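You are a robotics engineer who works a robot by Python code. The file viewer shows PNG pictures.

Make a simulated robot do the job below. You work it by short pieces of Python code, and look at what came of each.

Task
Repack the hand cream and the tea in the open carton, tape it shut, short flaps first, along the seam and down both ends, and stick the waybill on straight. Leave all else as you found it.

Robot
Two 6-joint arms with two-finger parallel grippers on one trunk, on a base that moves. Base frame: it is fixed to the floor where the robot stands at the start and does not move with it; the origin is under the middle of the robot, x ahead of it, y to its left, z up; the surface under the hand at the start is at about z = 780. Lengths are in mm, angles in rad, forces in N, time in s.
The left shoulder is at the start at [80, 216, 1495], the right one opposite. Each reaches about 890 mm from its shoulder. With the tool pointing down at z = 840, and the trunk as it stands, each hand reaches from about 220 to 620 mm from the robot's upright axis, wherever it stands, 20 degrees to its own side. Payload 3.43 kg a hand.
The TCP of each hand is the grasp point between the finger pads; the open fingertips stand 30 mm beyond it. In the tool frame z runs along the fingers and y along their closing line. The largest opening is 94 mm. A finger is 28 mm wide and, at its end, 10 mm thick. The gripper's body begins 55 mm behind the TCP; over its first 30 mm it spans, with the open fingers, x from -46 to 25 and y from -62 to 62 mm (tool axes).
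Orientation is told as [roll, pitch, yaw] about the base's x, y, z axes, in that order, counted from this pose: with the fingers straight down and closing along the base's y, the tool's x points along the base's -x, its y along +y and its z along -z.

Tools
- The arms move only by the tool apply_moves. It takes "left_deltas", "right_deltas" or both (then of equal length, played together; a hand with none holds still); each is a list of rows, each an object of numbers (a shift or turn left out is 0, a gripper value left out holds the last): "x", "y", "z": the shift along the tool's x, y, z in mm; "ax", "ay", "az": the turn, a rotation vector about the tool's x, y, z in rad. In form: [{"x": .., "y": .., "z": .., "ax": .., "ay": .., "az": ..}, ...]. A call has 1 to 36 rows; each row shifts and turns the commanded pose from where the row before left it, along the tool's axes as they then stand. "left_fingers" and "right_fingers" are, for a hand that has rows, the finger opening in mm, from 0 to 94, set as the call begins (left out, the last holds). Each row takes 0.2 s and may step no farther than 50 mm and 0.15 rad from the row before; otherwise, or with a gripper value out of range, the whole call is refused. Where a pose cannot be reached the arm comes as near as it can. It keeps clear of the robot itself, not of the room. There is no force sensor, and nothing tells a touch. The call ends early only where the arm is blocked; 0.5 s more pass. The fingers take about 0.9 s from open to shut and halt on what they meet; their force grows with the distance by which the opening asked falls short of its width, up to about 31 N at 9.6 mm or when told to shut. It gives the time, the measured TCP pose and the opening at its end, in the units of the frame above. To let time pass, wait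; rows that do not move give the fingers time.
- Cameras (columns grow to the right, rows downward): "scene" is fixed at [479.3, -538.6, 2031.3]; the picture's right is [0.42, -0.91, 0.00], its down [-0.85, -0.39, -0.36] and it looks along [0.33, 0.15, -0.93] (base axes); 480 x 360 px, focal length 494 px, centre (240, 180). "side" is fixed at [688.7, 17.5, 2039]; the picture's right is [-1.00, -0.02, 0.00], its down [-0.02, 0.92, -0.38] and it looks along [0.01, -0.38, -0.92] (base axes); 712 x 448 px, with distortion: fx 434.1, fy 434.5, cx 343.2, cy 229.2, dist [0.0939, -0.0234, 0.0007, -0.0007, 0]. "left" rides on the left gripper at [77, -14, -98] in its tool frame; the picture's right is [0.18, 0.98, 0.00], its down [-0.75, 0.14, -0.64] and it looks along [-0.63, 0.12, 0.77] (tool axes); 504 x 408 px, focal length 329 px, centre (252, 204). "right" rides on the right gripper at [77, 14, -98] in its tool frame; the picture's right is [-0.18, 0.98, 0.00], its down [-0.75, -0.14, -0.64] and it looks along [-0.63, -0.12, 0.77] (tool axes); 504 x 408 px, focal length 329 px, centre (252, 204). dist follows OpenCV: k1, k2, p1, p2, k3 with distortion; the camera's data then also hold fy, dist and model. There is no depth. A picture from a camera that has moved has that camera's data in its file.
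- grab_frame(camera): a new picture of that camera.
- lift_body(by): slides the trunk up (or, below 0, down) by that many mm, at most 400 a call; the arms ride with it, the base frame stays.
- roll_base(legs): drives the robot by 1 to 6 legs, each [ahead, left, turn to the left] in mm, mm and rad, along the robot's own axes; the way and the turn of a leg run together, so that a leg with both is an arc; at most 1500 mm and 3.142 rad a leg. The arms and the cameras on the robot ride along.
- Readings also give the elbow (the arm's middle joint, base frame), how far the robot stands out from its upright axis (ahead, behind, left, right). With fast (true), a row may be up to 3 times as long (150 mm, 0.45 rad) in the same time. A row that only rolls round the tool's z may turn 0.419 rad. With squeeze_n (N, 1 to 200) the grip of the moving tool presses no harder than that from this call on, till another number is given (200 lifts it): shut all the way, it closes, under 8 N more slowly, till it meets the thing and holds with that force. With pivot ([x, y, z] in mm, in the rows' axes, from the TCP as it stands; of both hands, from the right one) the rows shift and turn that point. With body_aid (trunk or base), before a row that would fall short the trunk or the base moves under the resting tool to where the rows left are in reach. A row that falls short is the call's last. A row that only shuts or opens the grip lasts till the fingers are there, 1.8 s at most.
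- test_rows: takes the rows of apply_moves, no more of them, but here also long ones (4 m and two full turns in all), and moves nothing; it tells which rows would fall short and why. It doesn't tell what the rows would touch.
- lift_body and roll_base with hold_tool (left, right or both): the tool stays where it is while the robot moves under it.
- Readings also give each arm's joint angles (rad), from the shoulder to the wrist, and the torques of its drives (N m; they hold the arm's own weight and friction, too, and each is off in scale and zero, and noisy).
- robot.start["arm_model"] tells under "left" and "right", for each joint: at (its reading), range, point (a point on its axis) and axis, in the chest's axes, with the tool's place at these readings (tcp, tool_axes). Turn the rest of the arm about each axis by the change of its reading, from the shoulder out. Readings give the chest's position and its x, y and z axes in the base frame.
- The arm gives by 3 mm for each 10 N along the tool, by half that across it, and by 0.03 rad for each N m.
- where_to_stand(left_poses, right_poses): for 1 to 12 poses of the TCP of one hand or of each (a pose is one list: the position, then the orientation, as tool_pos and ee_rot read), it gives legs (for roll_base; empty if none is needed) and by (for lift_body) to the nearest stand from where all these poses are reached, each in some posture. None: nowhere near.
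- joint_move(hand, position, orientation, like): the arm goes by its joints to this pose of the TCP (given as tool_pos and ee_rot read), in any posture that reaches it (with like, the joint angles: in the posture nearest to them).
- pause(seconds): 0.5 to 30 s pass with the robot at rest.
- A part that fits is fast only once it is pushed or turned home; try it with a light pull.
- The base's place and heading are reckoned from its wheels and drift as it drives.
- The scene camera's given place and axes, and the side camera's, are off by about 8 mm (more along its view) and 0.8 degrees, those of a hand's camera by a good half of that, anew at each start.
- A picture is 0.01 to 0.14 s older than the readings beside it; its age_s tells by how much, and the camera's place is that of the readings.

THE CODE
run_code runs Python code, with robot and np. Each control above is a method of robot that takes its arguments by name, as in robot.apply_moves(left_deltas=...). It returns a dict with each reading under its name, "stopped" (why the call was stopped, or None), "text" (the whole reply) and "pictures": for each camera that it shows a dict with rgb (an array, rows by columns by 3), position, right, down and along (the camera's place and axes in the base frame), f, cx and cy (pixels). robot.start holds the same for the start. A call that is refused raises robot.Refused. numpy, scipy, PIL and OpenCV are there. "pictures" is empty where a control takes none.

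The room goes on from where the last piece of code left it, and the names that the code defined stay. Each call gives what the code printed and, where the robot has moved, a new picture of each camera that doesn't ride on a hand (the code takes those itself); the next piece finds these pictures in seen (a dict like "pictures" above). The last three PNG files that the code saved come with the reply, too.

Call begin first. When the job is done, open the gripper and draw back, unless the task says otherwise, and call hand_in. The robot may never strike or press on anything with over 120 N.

Request:
begin()

```text
The code runs in /workdir/runs/start0.
time: 0.0
left_tool_pos: [512.2, 145.8, 1050.0]
left_ee_rot: [-0.002, 0.001, 0.0]
left_finger_gap: 94.1
left_joint angles: [-0.161, 0.272, 0.0, 1.733, 0.0, -2.005, 0.161]
left_joint torques: [0.07, 10.32, -1.45, 9.99, -0.17, -0.17, 0.01]
left_elbow: [213.8, 193.7, 1158.3]
right_tool_pos: [447.7, -198.5, 990.6]
right_ee_rot: [-0.001, -0.001, 0.0]
right_finger_gap: 94.1
right_joint angles: [-0.049, 0.045, 0.0, 1.834, 0.0, -1.88, 0.049]
right_joint torques: [-0.74, 9.58, 0.1, 6.28, -0.09, -0.24, 0.01]
right_elbow: [134.7, -214.3, 1132.5]
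trunk travel left (down, up): [-826.0, 14.0]
robot x, y, heading: [4.6, -2.0, 0.001]
stands out: [557.0, 332.0, 304.0, 305.0]
chest position: [0.8, -0.4, 1493.6]
chest axes: [[1.0, 0.0, -0.0002], [0.0, 1.0, 0.0], [0.0002, 0.0, 1.0]]
at 0 s; pictures: scene, side
```

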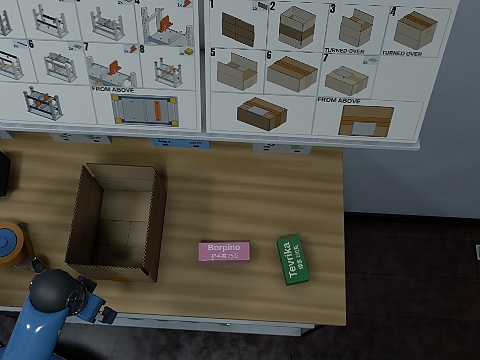

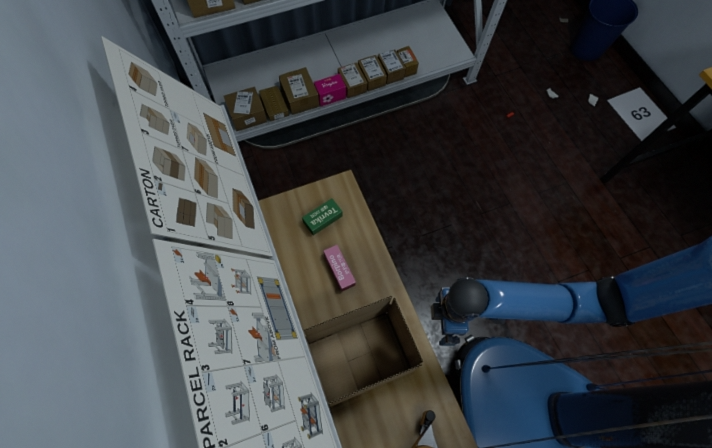

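```python
import numpy as np, cv2
from PIL import Image
print(robot.start.keys())
print(robot.start['arm_model'])
def save(p,name,s=1):
    im=Image.fromarray(p['rgb'] if isinstance(p,dict) else p)
    if s!=1: im=im.resize((int(im.width*s),int(im.height*s)),Image.LANCZOS)
    im.save(name)
for c in ['left','right']:
    r=robot.grab_frame(camera=c)
    p=r['pictures'][c]
    print({k:v for k,v in p.items() if k!='rgb'})
    save(p,c+'.png',2)
save(robot.start['pictures']['scene'],'scene.png',3)
print(r['text'])
```

```text
dict_keys(['stopped', 'text', 'time', 'left_tool_pos', 'left_ee_rot', 'left_finger_gap', 'left_joint angles', 'left_joint torques', 'left_elbow', 'right_tool_pos', 'right_ee_rot', 'right_finger_gap', 'right_joint angles', 'right_joint torques', 'right_elbow', 'trunk travel left (down, up)', 'robot x, y, heading', 'stands out', 'chest position', 'chest axes', 'pictures', 'arm_model'])
{'left': {'at': [-0.16092, 0.27279, 0.0, 1.73276, 0.0, -2.00556, 0.16092], 'range': [[-1.8675, 1.8675], [-1.15192, 2.16421], [0.0, 0.0], [0.03491, 2.56563], [-2.86234, 2.86234], [-2.00713, 2.00713], [-3.00197, 3.00197]], 'point': [[79.7, 215.6, 102.1], [79.7, 215.6, 0.2], [108.6, 211.0, -104.5], [211.3, 194.3, -338.8], [317.7, 177.0, -329.6], [511.0, 145.7, -238.6], [511.0, 145.7, -308.6]], 'axis': [[-0.0002, 0.0, 1.0], [-0.1602, -0.9871, 0.0], [0.0, 0.0, 0.0], [-0.1602, -0.9871, 0.0], [-0.8952, 0.1453, -0.4213], [-0.1601, -0.9871, 0.0], [-0.0002, 0.0, 1.0]], 'slides': [False, False, False, False, False, False, False], 'tcp': [511.0, 145.7, -443.6], 'tool_axes': [[-1.0, 0.0, -0.0002], [0.0, 1.0, 0.0], [0.0002, 0.0, -1.0]]}, 'right': {'at': [-0.04817, 0.0459, 0.0, 1.83434, 0.0, -1.88024, 0.048], 'range': [[-1.8675, 1.8675], [-1.15192, 2.16421], [0.0, 0.0], [0.03491, 2.56563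], [-2.86234, 2.86234], [-2.00713, 2.00713], [-3.00197, 3.00197]], 'point': [[79.7, -215.6, 102.1], [79.7, -215.6, 0.2], [84.7, -215.4, -108.4], [133.3, -213.0, -360.1], [241.3, -207.8, -364.4], [446.7, -198.0, -298.6], [446.7, -198.0, -368.6]], 'axis': [[0.0002, 0.0, -1.0], [0.0481, -0.9988, 0.0], [0.0, 0.0, 0.0], [0.0481, -0.9988, 0.0], [0.9513, 0.0458, 0.3047], [0.0481, -0.9988, 0.0001], [0.0002, -0.0001, -1.0]], 'slides': [False, False, False, False, False, False, False], 'tcp': [446.7, -198.0, -503.6], 'tool_axes': [[-1.0, 0.0, -0.0002], [0.0, 1.0, -0.0001], [0.0002, -0.0001, -1.0]]}}
{'position': array([ 434.5,  129.9, 1149.2]), 'right': array([-1.827e-01,  9.832e-01,  3.000e-04]), 'down': array([0.7538, 0.1398, 0.642 ]), 'along': array([ 0.6312,  0.1175, -0.7667]), 'f': 328.9, 'cx': 252.0, 'cy': 204.0, 'age_s': 0.045}
{'position': array([ 370.7, -183.5, 1088.7]), 'right': array([ 0.1838,  0.983 , -0.0013]), 'down': array([ 0.7544, -0.1402,  0.6413]), 'along': array([ 0.6302, -0.1188, -0.7673]), 'f': 328.9, 'cx': 252.0, 'cy': 204.0, 'age_s': 0.027}
taken
at 0 s; pictures: left.png, right.png, scene.png
```

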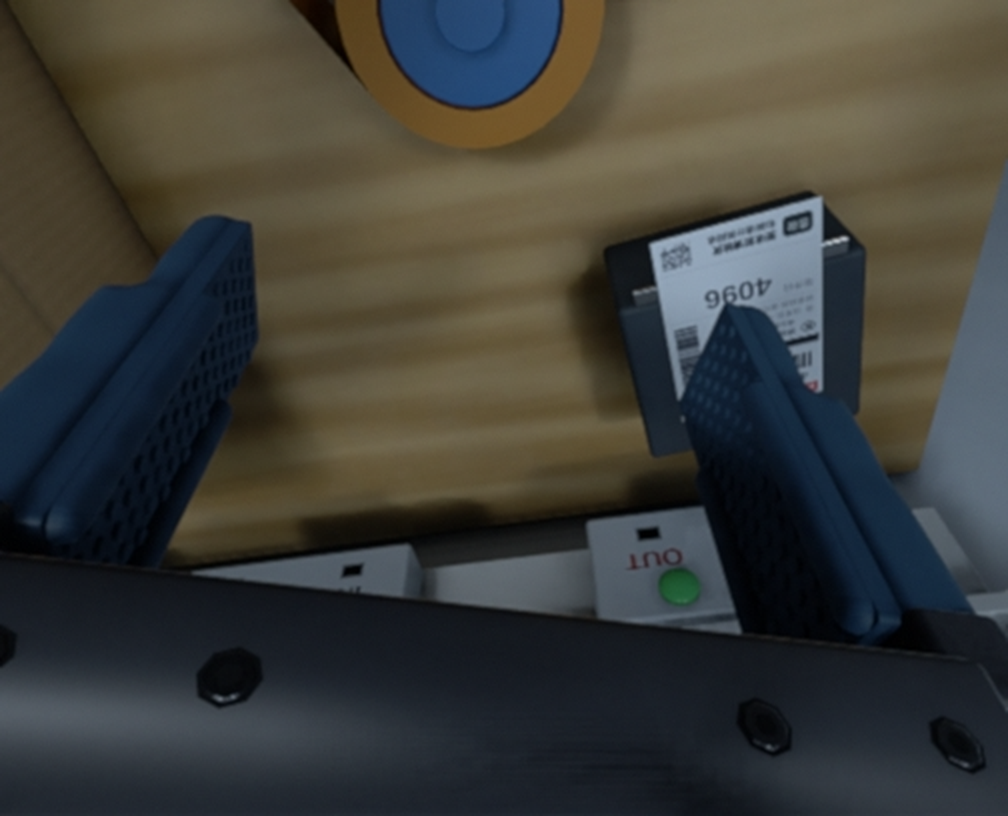

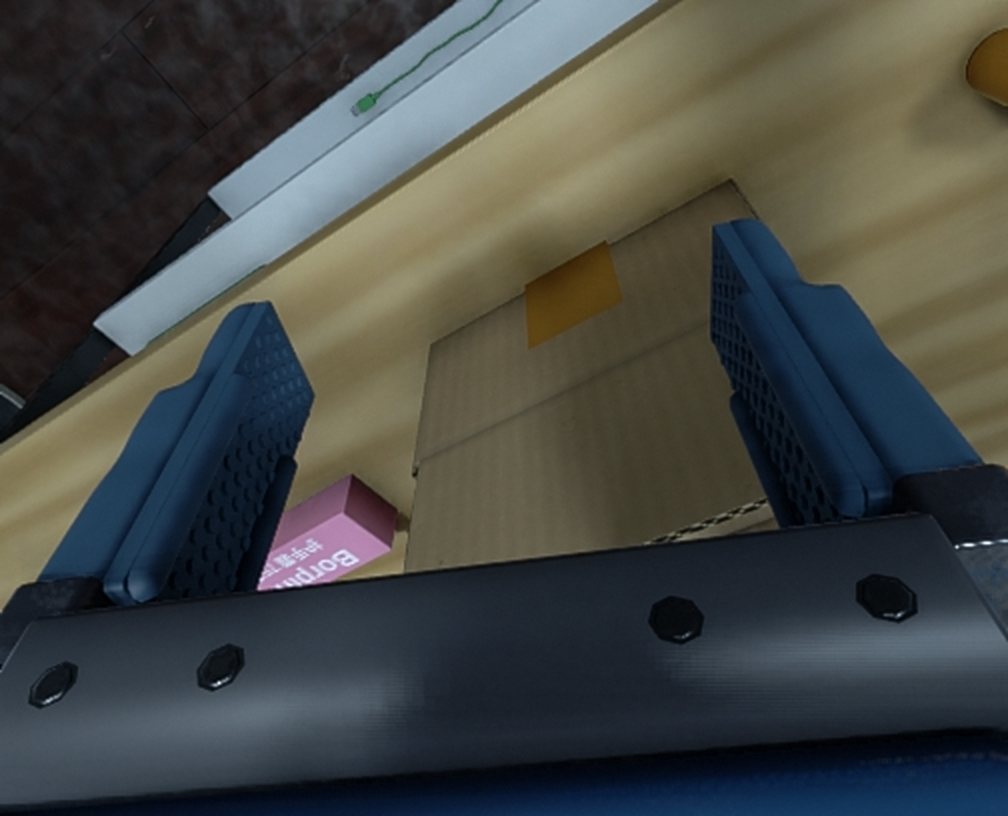

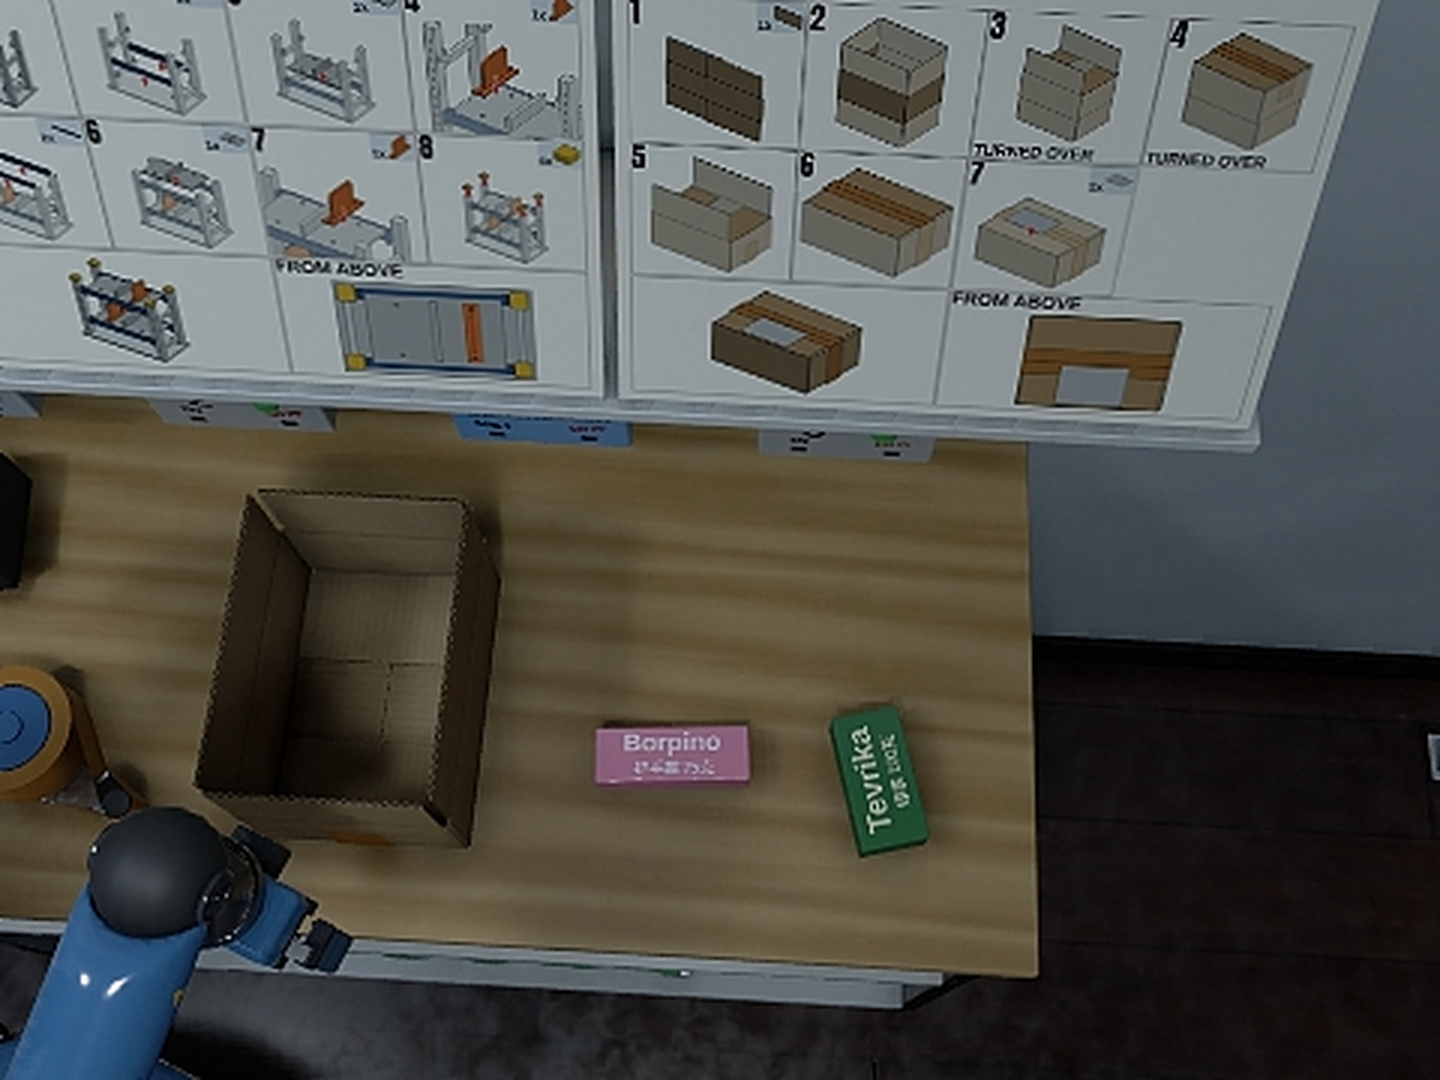

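```python
from scipy.spatial.transform import Rotation as Rot
P0=robot.start['pictures']
print({k:v for k,v in P0['side'].items() if k!='rgb'})
print({k:v for k,v in P0['scene'].items() if k!='rgb'})
def ray(p,u,v):
    if 'dist' in p and p['dist'] is not None:
        K=np.array([[p['f'],0,p['cx']],[0,p.get('fy',p['f']),p['cy']],[0,0,1]])
        x,y=cv2.undistortPoints(np.array([[[u,v]]],float),K,np.array(p['dist'],float))[0,0]
    else:
        x=(u-p['cx'])/p['f'];y=(v-p['cy'])/p['f']
    d=np.array(p['along'])+x*np.array(p['right'])+y*np.array(p['down'])
    return np.array(p['position'],float),d/np.linalg.norm(d)
def onz(p,u,v,z):
    o,d=ray(p,u,v);return o+d*(z-o[2])/d[2]
def proj(p,X):
    X=np.array(X,float)-p['position']
    x,y,z=X@p['right'],X@p['down'],X@p['along']
    x/=z;y/=z
    if 'dist' in p and p['dist'] is not None:
        k1,k2,p1,p2,k3=p['dist'];r2=x*x+y*y;f=1+k1*r2+k2*r2*r2+k3*r2**3
        x,y=x*f+2*p1*x*y+p2*(r2+2*x*x),y*f+p1*(r2+2*y*y)+2*p2*x*y
    return np.array([p['cx']+p['f']*x,p['cy']+p.get('fy',p['f'])*y])
def tri(*obs):
    A=np.zeros((3,3));b=np.zeros(3);R=[]
    for p,u,v in obs:
        o,d=ray(p,u,v);M=np.eye(3)-np.outer(d,d);A+=M;b+=M@o;R.append((M,o))
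    X=np.linalg.solve(A,b)
    return X.round(1),[round(float(np.linalg.norm(M@(X-o))),1) for M,o in R]
def crop(p,name,box,s):
    im=Image.fromarray(p['rgb']).crop(box);im=im.resize((int(im.width*s),int(im.height*s)),Image.LANCZOS);im.save(name)
crop(P0['side'],'a.png',(240,160,520,448),4)
crop(P0['scene'],'b.png',(200,0,440,150),6)
crop(P0['side'],'c.png',(90,30,290,260),5)
sc=P0['scene']
for n,(u,v) in dict(tfr=(1038,975),tbr=(1030,445),tfl=(0,917),cfr=(468,847)).items(): print(n,onz(sc,u/3,v/3,780))
```

```text
{'position': array([ 688.7,   17.5, 2039. ]), 'right': array([-0.9997, -0.0241,  0.    ]), 'down': array([-0.0223,  0.9231, -0.3839]), 'along': array([ 0.0093, -0.3837, -0.9234]), 'f': 434.1, 'cx': 343.2, 'cy': 229.2, 'fy': 434.5, 'dist': array([ 0.0939, -0.0234,  0.0007, -0.0007,  0.    ]), 'model': 'radial', 'age_s': 0.067}
{'position': array([ 479.3, -538.6, 2031.3]), 'right': array([ 0.4218, -0.9067,  0.    ]), 'down': array([-0.8451, -0.3931, -0.3623]), 'along': array([ 0.3285,  0.1528, -0.9321]), 'f': 494.5, 'cx': 240.0, 'cy': 180.0, 'age_s': 0.056}
tfr [ 685.50655035 -727.59041123  780.        ]
tbr [1127.40471868 -554.4262065   780.        ]
tfl [368.14337446  63.68145808 780.        ]
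cfr [ 581.1383478  -258.45093663  780.        ]
at 0 s; pictures: a.png, b.png, c.png
```

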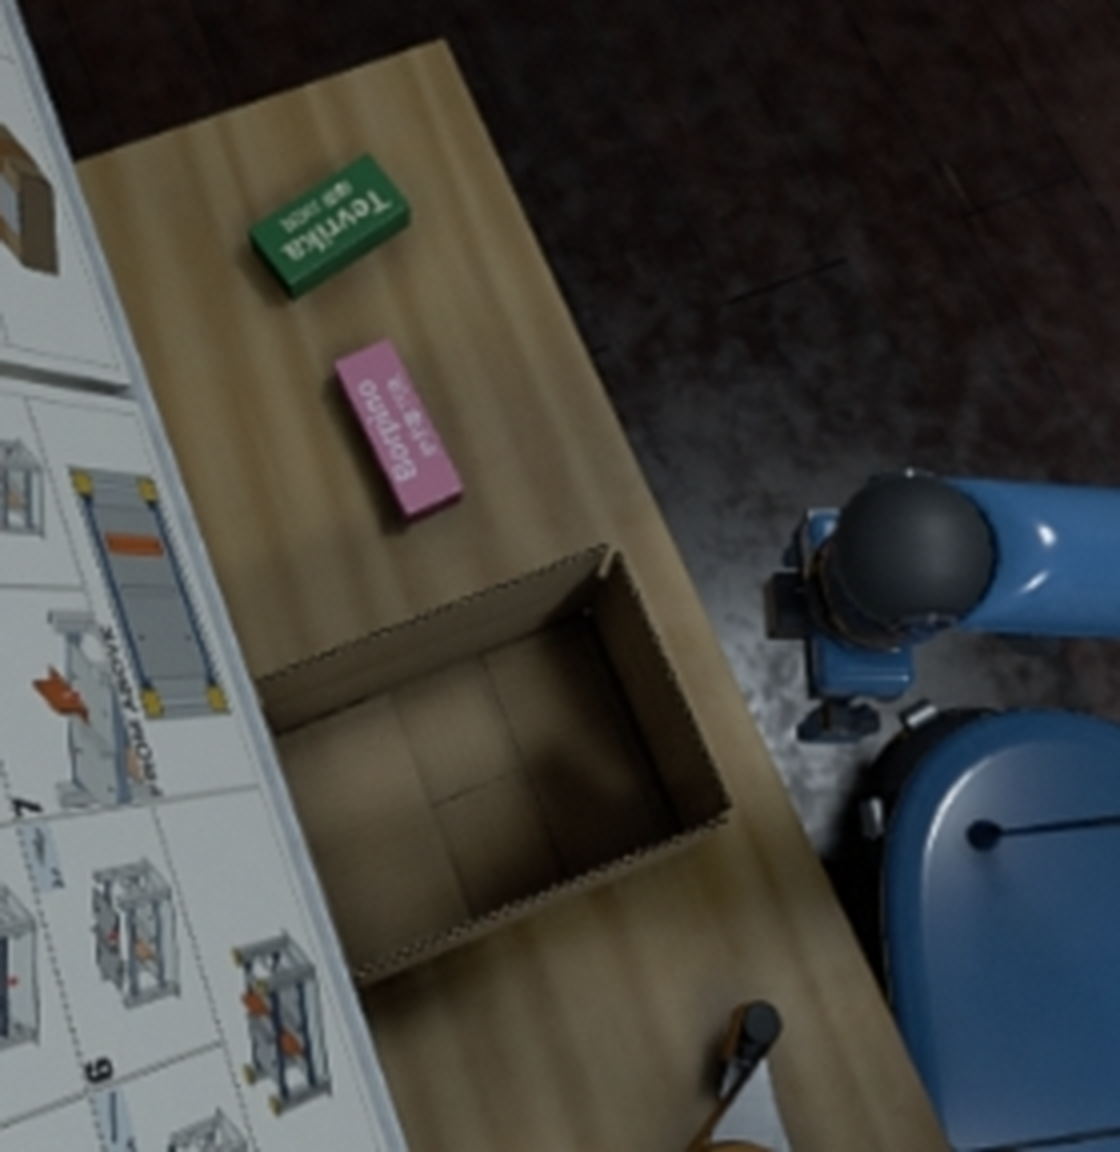

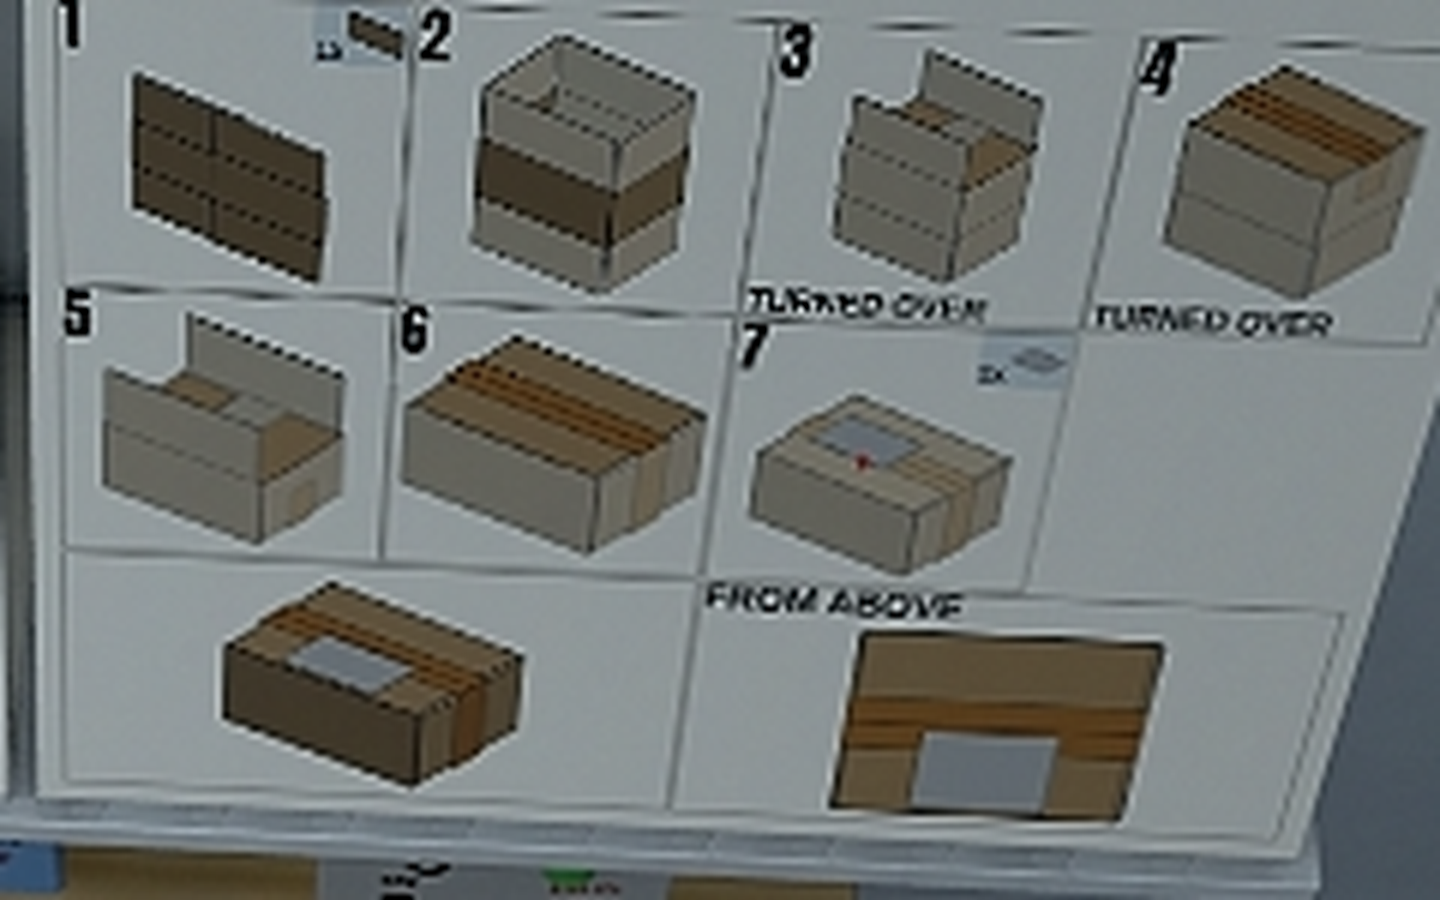

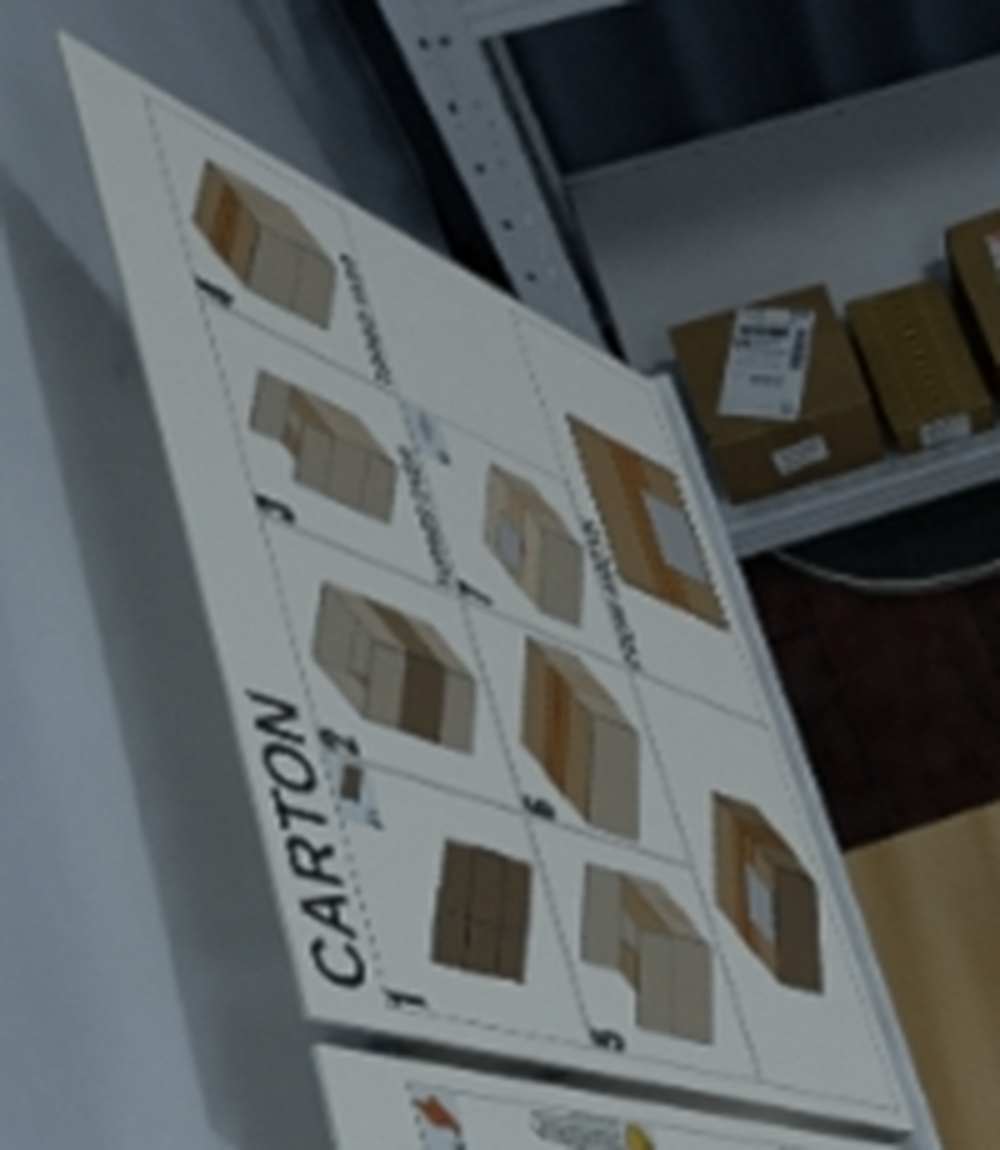

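```python
sc=P0['scene'];sd=P0['side']
def S(u,v): return (sc,u/3-0.33,v/3-0.33)
def A(u,v): return (sd,240+u/4-.375,160+v/4-.375)
def C(u,v): return (sd,90+u/5-.4,30+v/5-.4)
print('ledge corner',tri(S(1260,440),C(668,372)))
print('ledge mid',tri(S(615,400),C(910,1130)))
print('table FR',tri(S(1038,975),A(445,40)))
print('carton near left top',tri(S(197,790),A(728,812)))
print('carton near right top',tri(S(428,803),A(612,548)))
print('cream',tri(S(596,728),A(408,520)),tri(S(749,724),A(336,362)),tri(S(749,780),A(387,340)),tri(S(596,782),A(461,490)))
print('tea',tri(S(832,718),A(292,286)),tri(S(895,705),A(251,232)),tri(S(928,842),A(368,155)),tri(S(862,855),A(410,205)))
print('tape handle',tri(S(113,797),A(762,1022)))
for n,(u,v) in dict(fl=(255,492),fr=(467,500),nl=(197,790),nr=(428,803)).items(): print(n,onz(sc,u/3,v/3,960))
```

```text
ledge corner (array([1005.3, -684.7, 1145.3]), [0.5, 0.5])
ledge mid (array([ 851.4, -287.6, 1147.9]), [0.5, 0.5])
table FR (array([ 684. , -726.4,  772.7]), [3.3, 3.3])
carton near left top (array([513.1, -96.9, 961.4]), [7.4, 7.4])
carton near right top (array([ 576.5, -253.2,  957.5]), [6.7, 6.7])
cream (array([ 707.6, -309.7,  799. ]), [7.0, 7.0]) (array([ 764.1, -427.2,  808. ]), [6.3, 6.3]) (array([ 724.4, -447.3,  801. ]), [4.0, 4.0]) (array([ 667.6, -331.6,  801.6]), [5.2, 5.2])
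tea (array([ 799.8, -488.9,  805.6]), [5.5, 5.5]) (array([ 833.4, -533.1,  805.7]), [4.8, 4.8]) (array([ 742.1, -603.5,  799.7]), [1.7, 1.7]) (array([ 707.9, -558. ,  805.4]), [2.1, 2.1])
tape handle (array([481.5,  12.3, 841.4]), [10.5, 10.5])
fl [739.6025358  -15.13264644 960.        ]
fr [ 803.77080549 -169.20360469  960.        ]
nl [ 519.62128235 -100.43128194  960.        ]
nr [ 582.15171898 -257.33997412  960.        ]
at 0 s; pictures: none, as the robot has not moved
```

```python
R0=np.diag([-1.,1,-1])
def rpy2R(r): return Rot.from_euler('xyz',r).as_matrix()@R0
def R2rpy(R): return Rot.from_matrix(R@R0.T).as_euler('xyz')
last=dict(robot.start)
cmd={h:(np.array(last[h+'_tool_pos'],float),rpy2R(last[h+'_ee_rot'])) for h in ['left','right']}
def meas(h): return np.array(last[h+'_tool_pos'],float),rpy2R(last[h+'_ee_rot'])
def sync(h=None):
    for k in ([h] if h else ['left','right']): cmd[k]=meas(k)
def upd(r):
    for k,v in r.items():
        if k!='pictures': last[k]=v
    return r
def mkrows(start,wps,step=30,astep=0.12,nmin=1):
    rows=[];p,R=start
    for w in wps:
        P,Q=np.array(w[0],float),w[1]
        rv=Rot.from_matrix(R.T@Q).as_rotvec()
        n=max(nmin,int(np.ceil(max(np.linalg.norm(P-p)/step,np.linalg.norm(rv)/astep)-1e-6)))
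        if len(w)>2: n=w[2]
        dR=Rot.from_rotvec(rv/n).as_matrix();dp=(P-p)/n
        for i in range(n):
            d=R.T@dp
            rows.append(dict(x=float(d[0]),y=float(d[1]),z=float(d[2]),ax=float(rv[0]/n),ay=float(rv[1]/n),az=float(rv[2]/n)))
            R=R@dR;p=p+dp
    return rows,(p,R)
def status(h):
    print(h,'pos',last[h+'_tool_pos'],'rot',last[h+'_ee_rot'],'gap',last[h+'_finger_gap'],'q',last[h+'_joint angles'],'t',last['time'])
def grab(c,name=None,s=2,rot=False):
    r=robot.grab_frame(camera=c);p=r['pictures'][c]
    if name: save(p,name,s)
    return p
# kinematics
AM=robot.start['arm_model']
def fk_chest(h,q,links=False):
    m=AM[h];T=np.eye(4);pts=[]
    for i in range(7):
        a=np.array(m['axis'][i]);pt=np.array(m['point'][i])
        pts.append(T[:3,:3]@pt+T[:3,3])
        if np.linalg.norm(a)<.5: continue
        a=a/np.linalg.norm(a)
        Ri=Rot.from_rotvec(a*(q[i]-m['at'][i])).as_matrix();Ti=np.eye(4);Ti[:3,:3]=Ri;Ti[:3,3]=pt-Ri@pt;T=T@Ti
    p=T[:3,:3]@np.array(m['tcp'])+T[:3,3];R=T[:3,:3]@np.array(m['tool_axes']).T
    return (p,R,pts) if links else (p,R)
rows,end=mkrows(cmd['left'],[([370,130,1000],rpy2R([0,0,0]))])
print(robot.test_rows(left_deltas=rows)['text'])
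r=upd(robot.apply_moves(left_deltas=rows));cmd['left']=end
print(r['text'])
L1=grab('left','a.png')
```

```text
every row is in reach
time: 1.7
left_tool_pos: [365.6, 131.8, 1002.0]
left_ee_rot: [-0.002, -0.001, 0.0]
left_finger_gap: 94.1
left_joint angles: [-0.286, -0.134, 0.0, 2.063, -0.002, -1.927, 0.286]
left_joint torques: [-0.1, 5.2, -1.7, 10.12, 0.0, -0.25, -0.05]
left_elbow: [68.6, 216.5, 1133.2]
right_tool_pos: [447.4, -198.5, 990.6]
right_ee_rot: [-0.001, -0.001, 0.0]
right_finger_gap: 94.1
right_joint angles: [-0.047, 0.047, 0.0, 1.833, 0.0, -1.88, 0.047]
right_joint torques: [-0.59, 9.41, 0.21, 6.05, -0.11, -0.13, 0.0]
right_elbow: [134.7, -214.3, 1132.5]
left joints allow a turn about the tool's z of: [3.142, -2.618]
trunk travel left (down, up): [-826.0, 14.0]
robot x, y, heading: [4.6, -2.0, 0.001]
stands out: [493.0, 332.0, 304.0, 305.0]
chest position: [-0.6, 0.0, 1494.5]
chest axes: [[1.0, 0.0, 0.0003], [0.0, 1.0, -0.0001], [-0.0003, 0.0001, 1.0]]
at 2 s; pictures: scene, side, a.png
```

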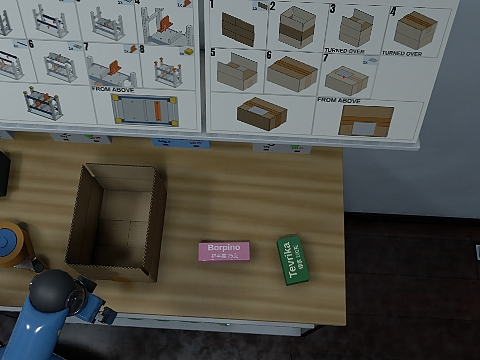

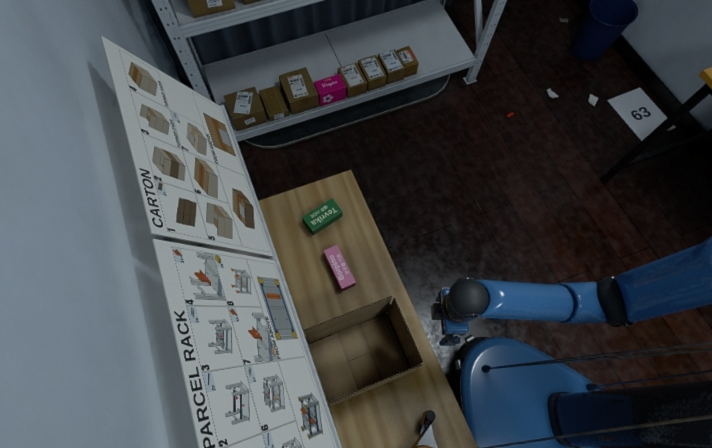

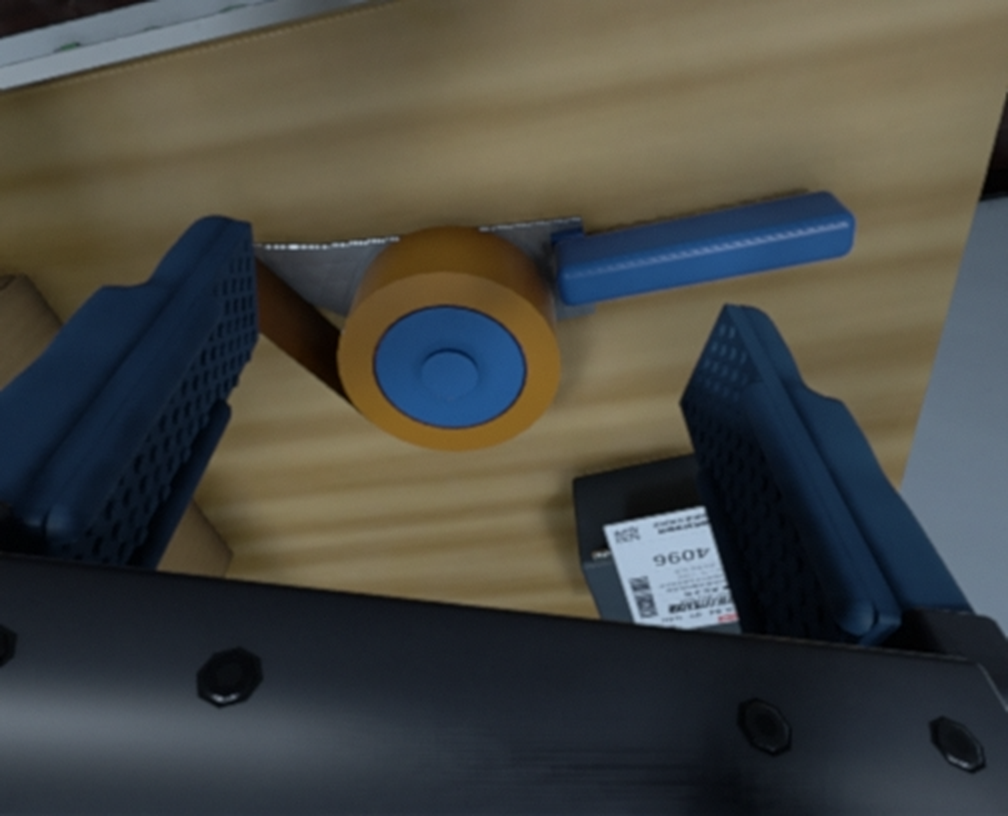

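```python
def go(h,wps,step=30,astep=0.12,fingers=None,nmin=1,quiet=False,**kw):
    rows,end=mkrows(cmd[h],wps,step,astep,nmin)
    for i in range(0,len(rows),36):
        a={h+'_deltas':rows[i:i+36]}
        if fingers is not None: a[h+'_fingers']=fingers
        r=upd(robot.apply_moves(**a,**kw))
        if r['stopped']:
            print('STOPPED',r['stopped']);print(r['text']);sync(h);return r
    cmd[h]=end
    if not quiet:
        p,R=meas(h);print(h,'pos',p,'err',(p-end[0]).round(1),'rerr',Rot.from_matrix(R@end[1].T).as_rotvec().round(3),'gap',last[h+'_finger_gap'],'q',last[h+'_joint angles'],'t',last['time'])
    return r
def test(h,wps,start=None):
    rows,end=mkrows(start or cmd[h],wps,200,0.4)
    print(robot.test_rows(**{h+'_deltas':rows})['text'])
sync()
go('left',[([400,40,960],rpy2R([0,0,0]))])
L2=grab('left','a.png')
go('left',[([440,40,960],rpy2R([0,0,0]))])
L3=grab('left','b.png')
go('left',[([400,170,940],rpy2R([0,0,0]))])
L4=grab('left','c.png')
```

```text
left pos [403.2  40.2 958.2] err [ 3.2  0.2 -1.8] rerr [0.003 0.001 0.002] gap 94.1 q [-0.499, 0.037, 0.0, 1.744, -0.002, -1.782, 0.497] t 3.0
left pos [443.1  39.5 958.4] err [ 3.1 -0.5 -1.6] rerr [0.003 0.001 0.002] gap 94.1 q [-0.454, 0.134, 0.0, 1.621, -0.003, -1.761, 0.454] t 4.0
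left pos [404.2 166.9 940.2] err [ 4.2 -3.1  0.2] rerr [0.003 0.001 0.002] gap 94.1 q [-0.148, -0.08, 0.0, 1.812, -0.003, -1.735, 0.148] t 5.6
at 6 s; pictures: scene, side, a.png, b.png, c.png
```

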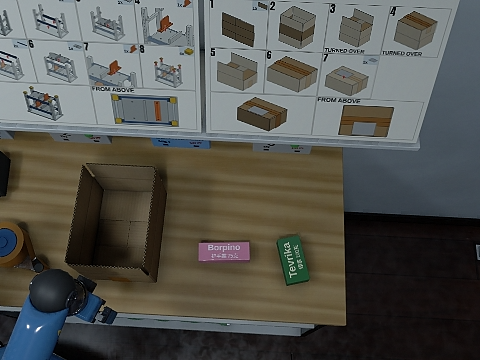

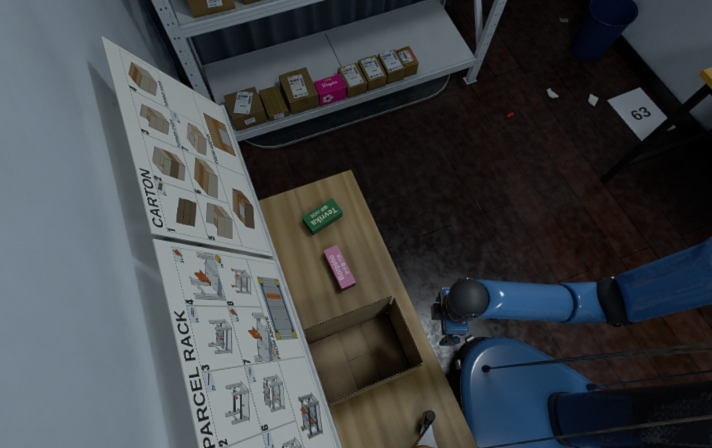

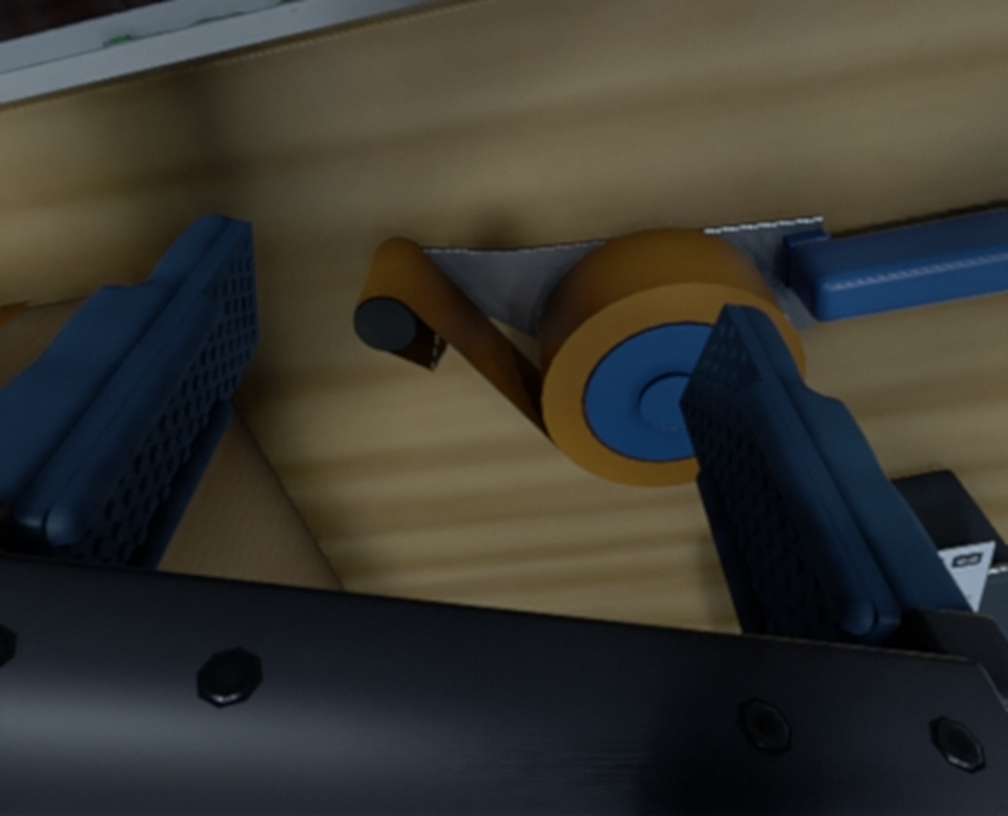

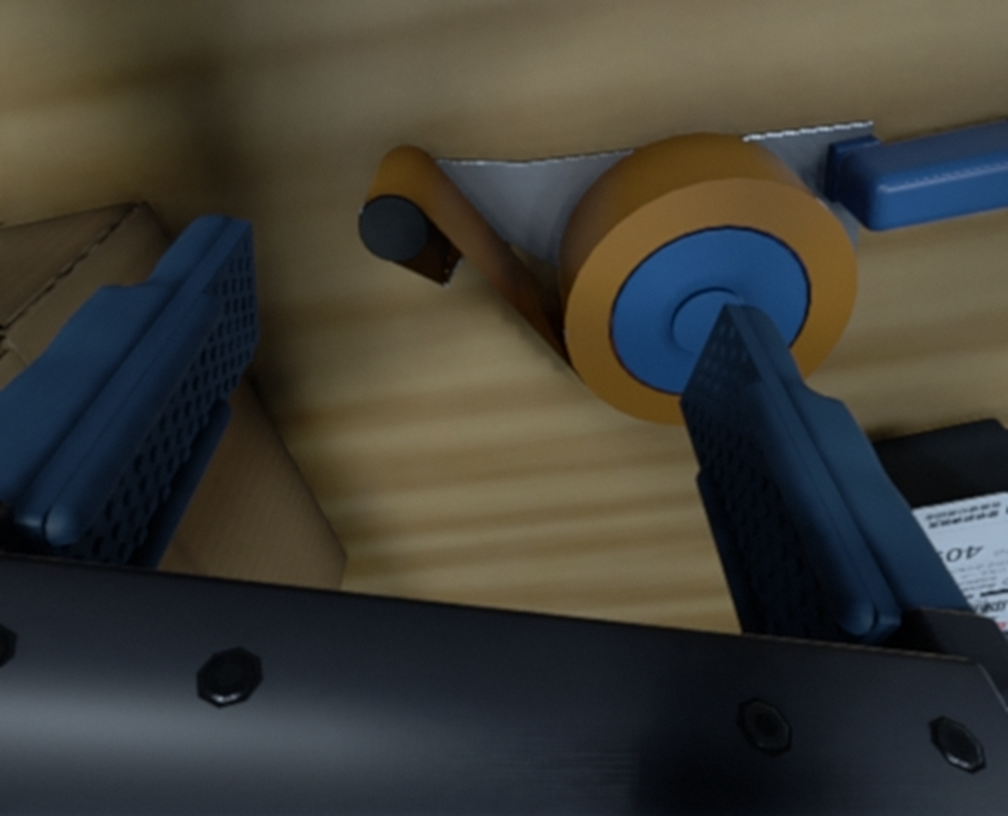

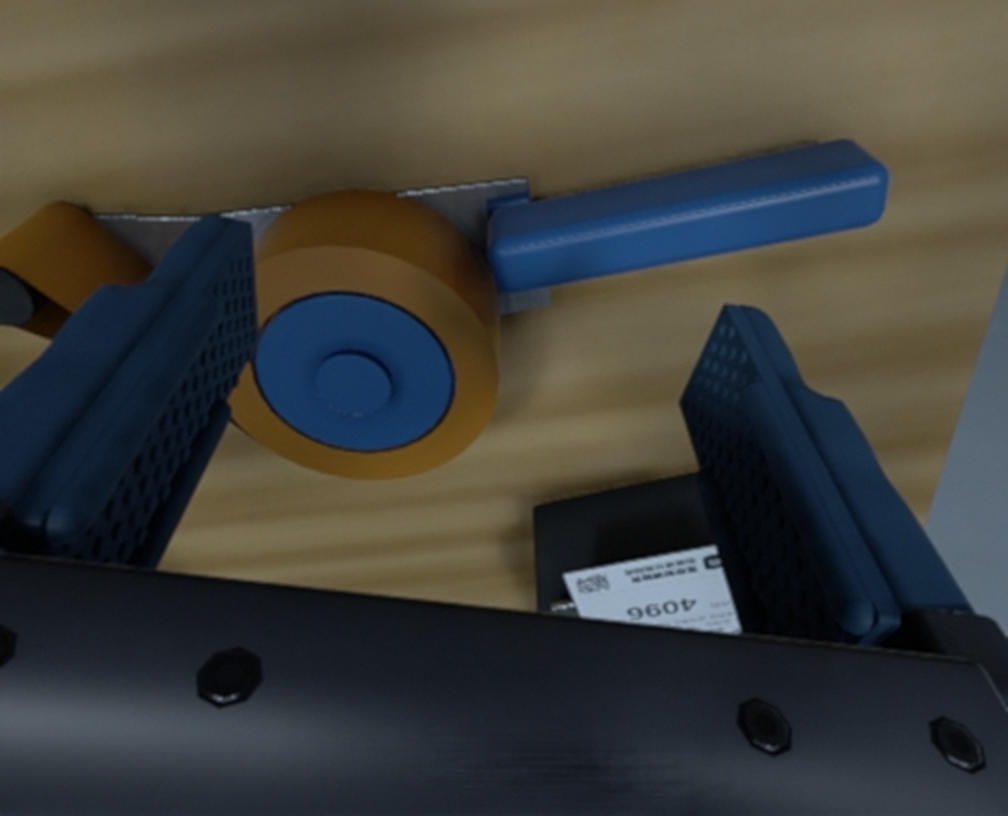

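```python
TH=np.radians(21.5)
U=np.array([np.cos(TH),np.sin(TH),0]);V=np.array([-np.sin(TH),np.cos(TH),0]);Z=np.array([0,0,1.])
def B(u,v,z): return u*U+v*V+z*Z
def toB(X): X=np.array(X);return np.array([X@U,X@V,X[2]]).round(1)
def O(p,u,v,s=2): return (p,(u+.5)/s-.5,(v+.5)/s-.5)
def T(n,*o):
    X,e=tri(*o);print(n,X,'bench',toB(X),e);return X
T('hub',O(L1,449,376),O(L4,353,384),O(L2,677,402))
T('roller top',O(L2,386,324),O(L3,393,229),O(L4,0,296))
T('blade',O(L2,433,369),O(L3,445,285))
T('plate corner',O(L1,580,218),O(L2,822,217),O(L3,872,122),O(L4,528,179))
T('plate corner2',O(L1,594,314),O(L4,550,305))
T('handle end top',O(L1,853,215),O(L4,888,172))
T('handle end top far',O(L1,850,255),O(L4,882,222))
T('handle start top far',O(L1,566,305),O(L4,502,290),O(L2,818,320),O(L3,868,229))
T('label corner',O(L1,604,526),O(L4,563,573))
T('printer corner',O(L1,574,479),O(L4,534,507))
go('left',[([500,170,1000],rpy2R([0,0,0])),([540,215,1000],rpy2R([0,0,0.2]))])
L5=grab('left','a.png')
```

```text
hub [479.7 124.7 851.2] bench [492.  -59.8 851.2] [0.5, 0.3, 0.4]
roller top [469.4   5.4 843.2] bench [ 438.7 -167.   843.2] [0.8, 1.2, 0.5]
blade [484.7  25.4 847. ] bench [ 460.3 -154.   847. ] [0.8, 0.8]
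plate corner [416.2 177.3 793.1] bench [452.2  12.4 793.1] [0.7, 0.9, 0.8, 0.6]
plate corner2 [468.6 198.5 791.9] bench [508.7  12.9 791.9] [0.4, 0.4]
handle end top [385.2 298.3 809. ] bench [467.7 136.4 809. ] [1.0, 1.0]
handle end top far [396.9 295.  826.6] bench [477.4 129.  826.6] [0.4, 0.4]
handle start top far [442.6 172.9 832.9] bench [475.2  -1.3 832.9] [0.7, 0.4, 1.4, 1.3]
label corner [547.6 217.5 871.8] bench [589.2   1.7 871.8] [0.1, 0.1]
printer corner [578.3 214.3 808.9] bench [616.6 -12.6 808.9] [0.2, 0.2]
left pos [542.6 214.5 998.1] err [ 2.6 -0.5 -1.9] rerr [ 0.005  0.003 -0.002] gap 94.1 q [-0.003, 0.312, 0.0, 1.508, -0.005, -1.824, 0.199] t 7.5
at 7 s; pictures: scene, side, a.png
```

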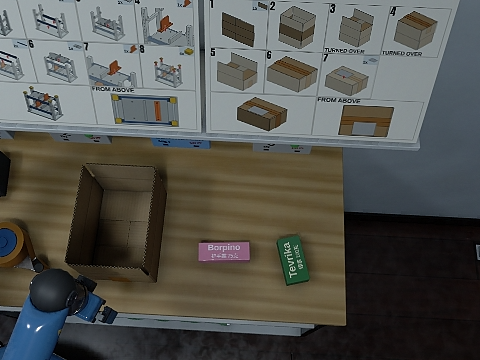

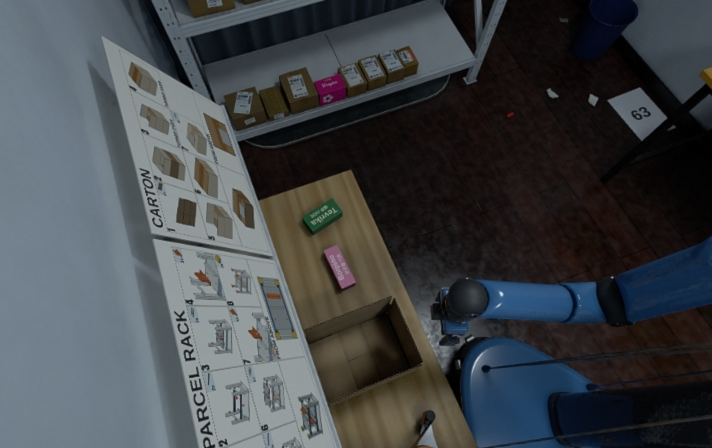

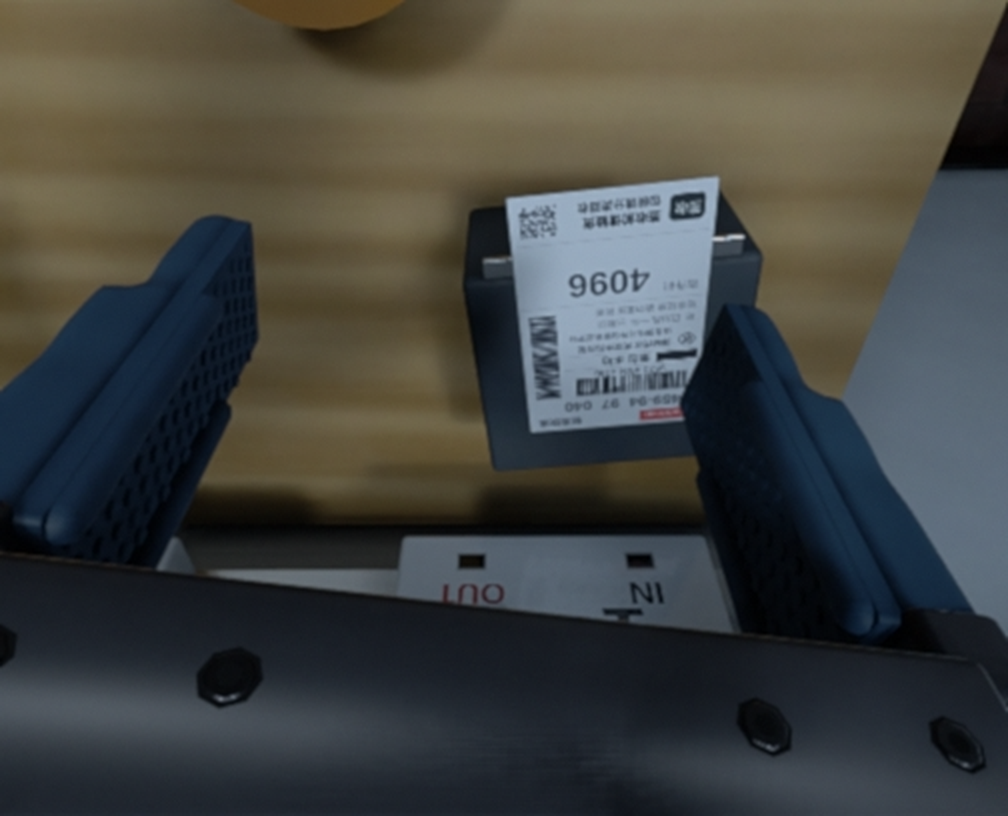

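```python
def grabk(c,name=None,s=2):
    p=grab(c,name,s); 
    p['tp'],p['tR']=meas(c) if c in('left','right') else (None,None)
    return p
for nm,pp in [('L1',L1),('L5',L5)]:
    print(nm,pp['position'],pp['along'])
L5['tp'],L5['tR']=meas('left')
go('left',[([560,230,960],rpy2R([0,0,1.0]))])
L6=grabk('left','a.png')
go('left',[([560,260,980],rpy2R([0,0,-0.6]))])
L7=grabk('left','b.png')
go('left',[([480,215,930],rpy2R([0,-0.5,0.35]))])
L8=grabk('left','c.png')
```

```text
L1 [ 289.7  115.8 1099.4] [ 0.6314  0.1172 -0.7666]
L5 [ 471.1  185.  1098.5] [ 0.5933  0.2416 -0.7679]
left pos [562.8 227.3 959.3] err [ 2.8 -2.7 -0.7] rerr [0.005 0.003 0.002] gap 94.1 q [0.024, 0.367, 0.0, 1.302, -0.005, -1.672, 0.976] t 9.2
left pos [563.4 258.  978.7] err [ 3.4 -2.  -1.3] rerr [ 0.006 -0.002 -0.001] gap 94.1 q [0.087, 0.367, 0.0, 1.363, -0.005, -1.728, -0.691] t 12.4
left pos [482.2 215.4 926. ] err [ 2.2  0.4 -4. ] rerr [ 0.003 -0.004 -0.002] gap 94.1 q [-0.11, -0.12, 0.0, 1.733, -0.234, -1.162, 0.503] t 14.6
at 15 s; pictures: scene, side, a.png, b.png, c.png
```

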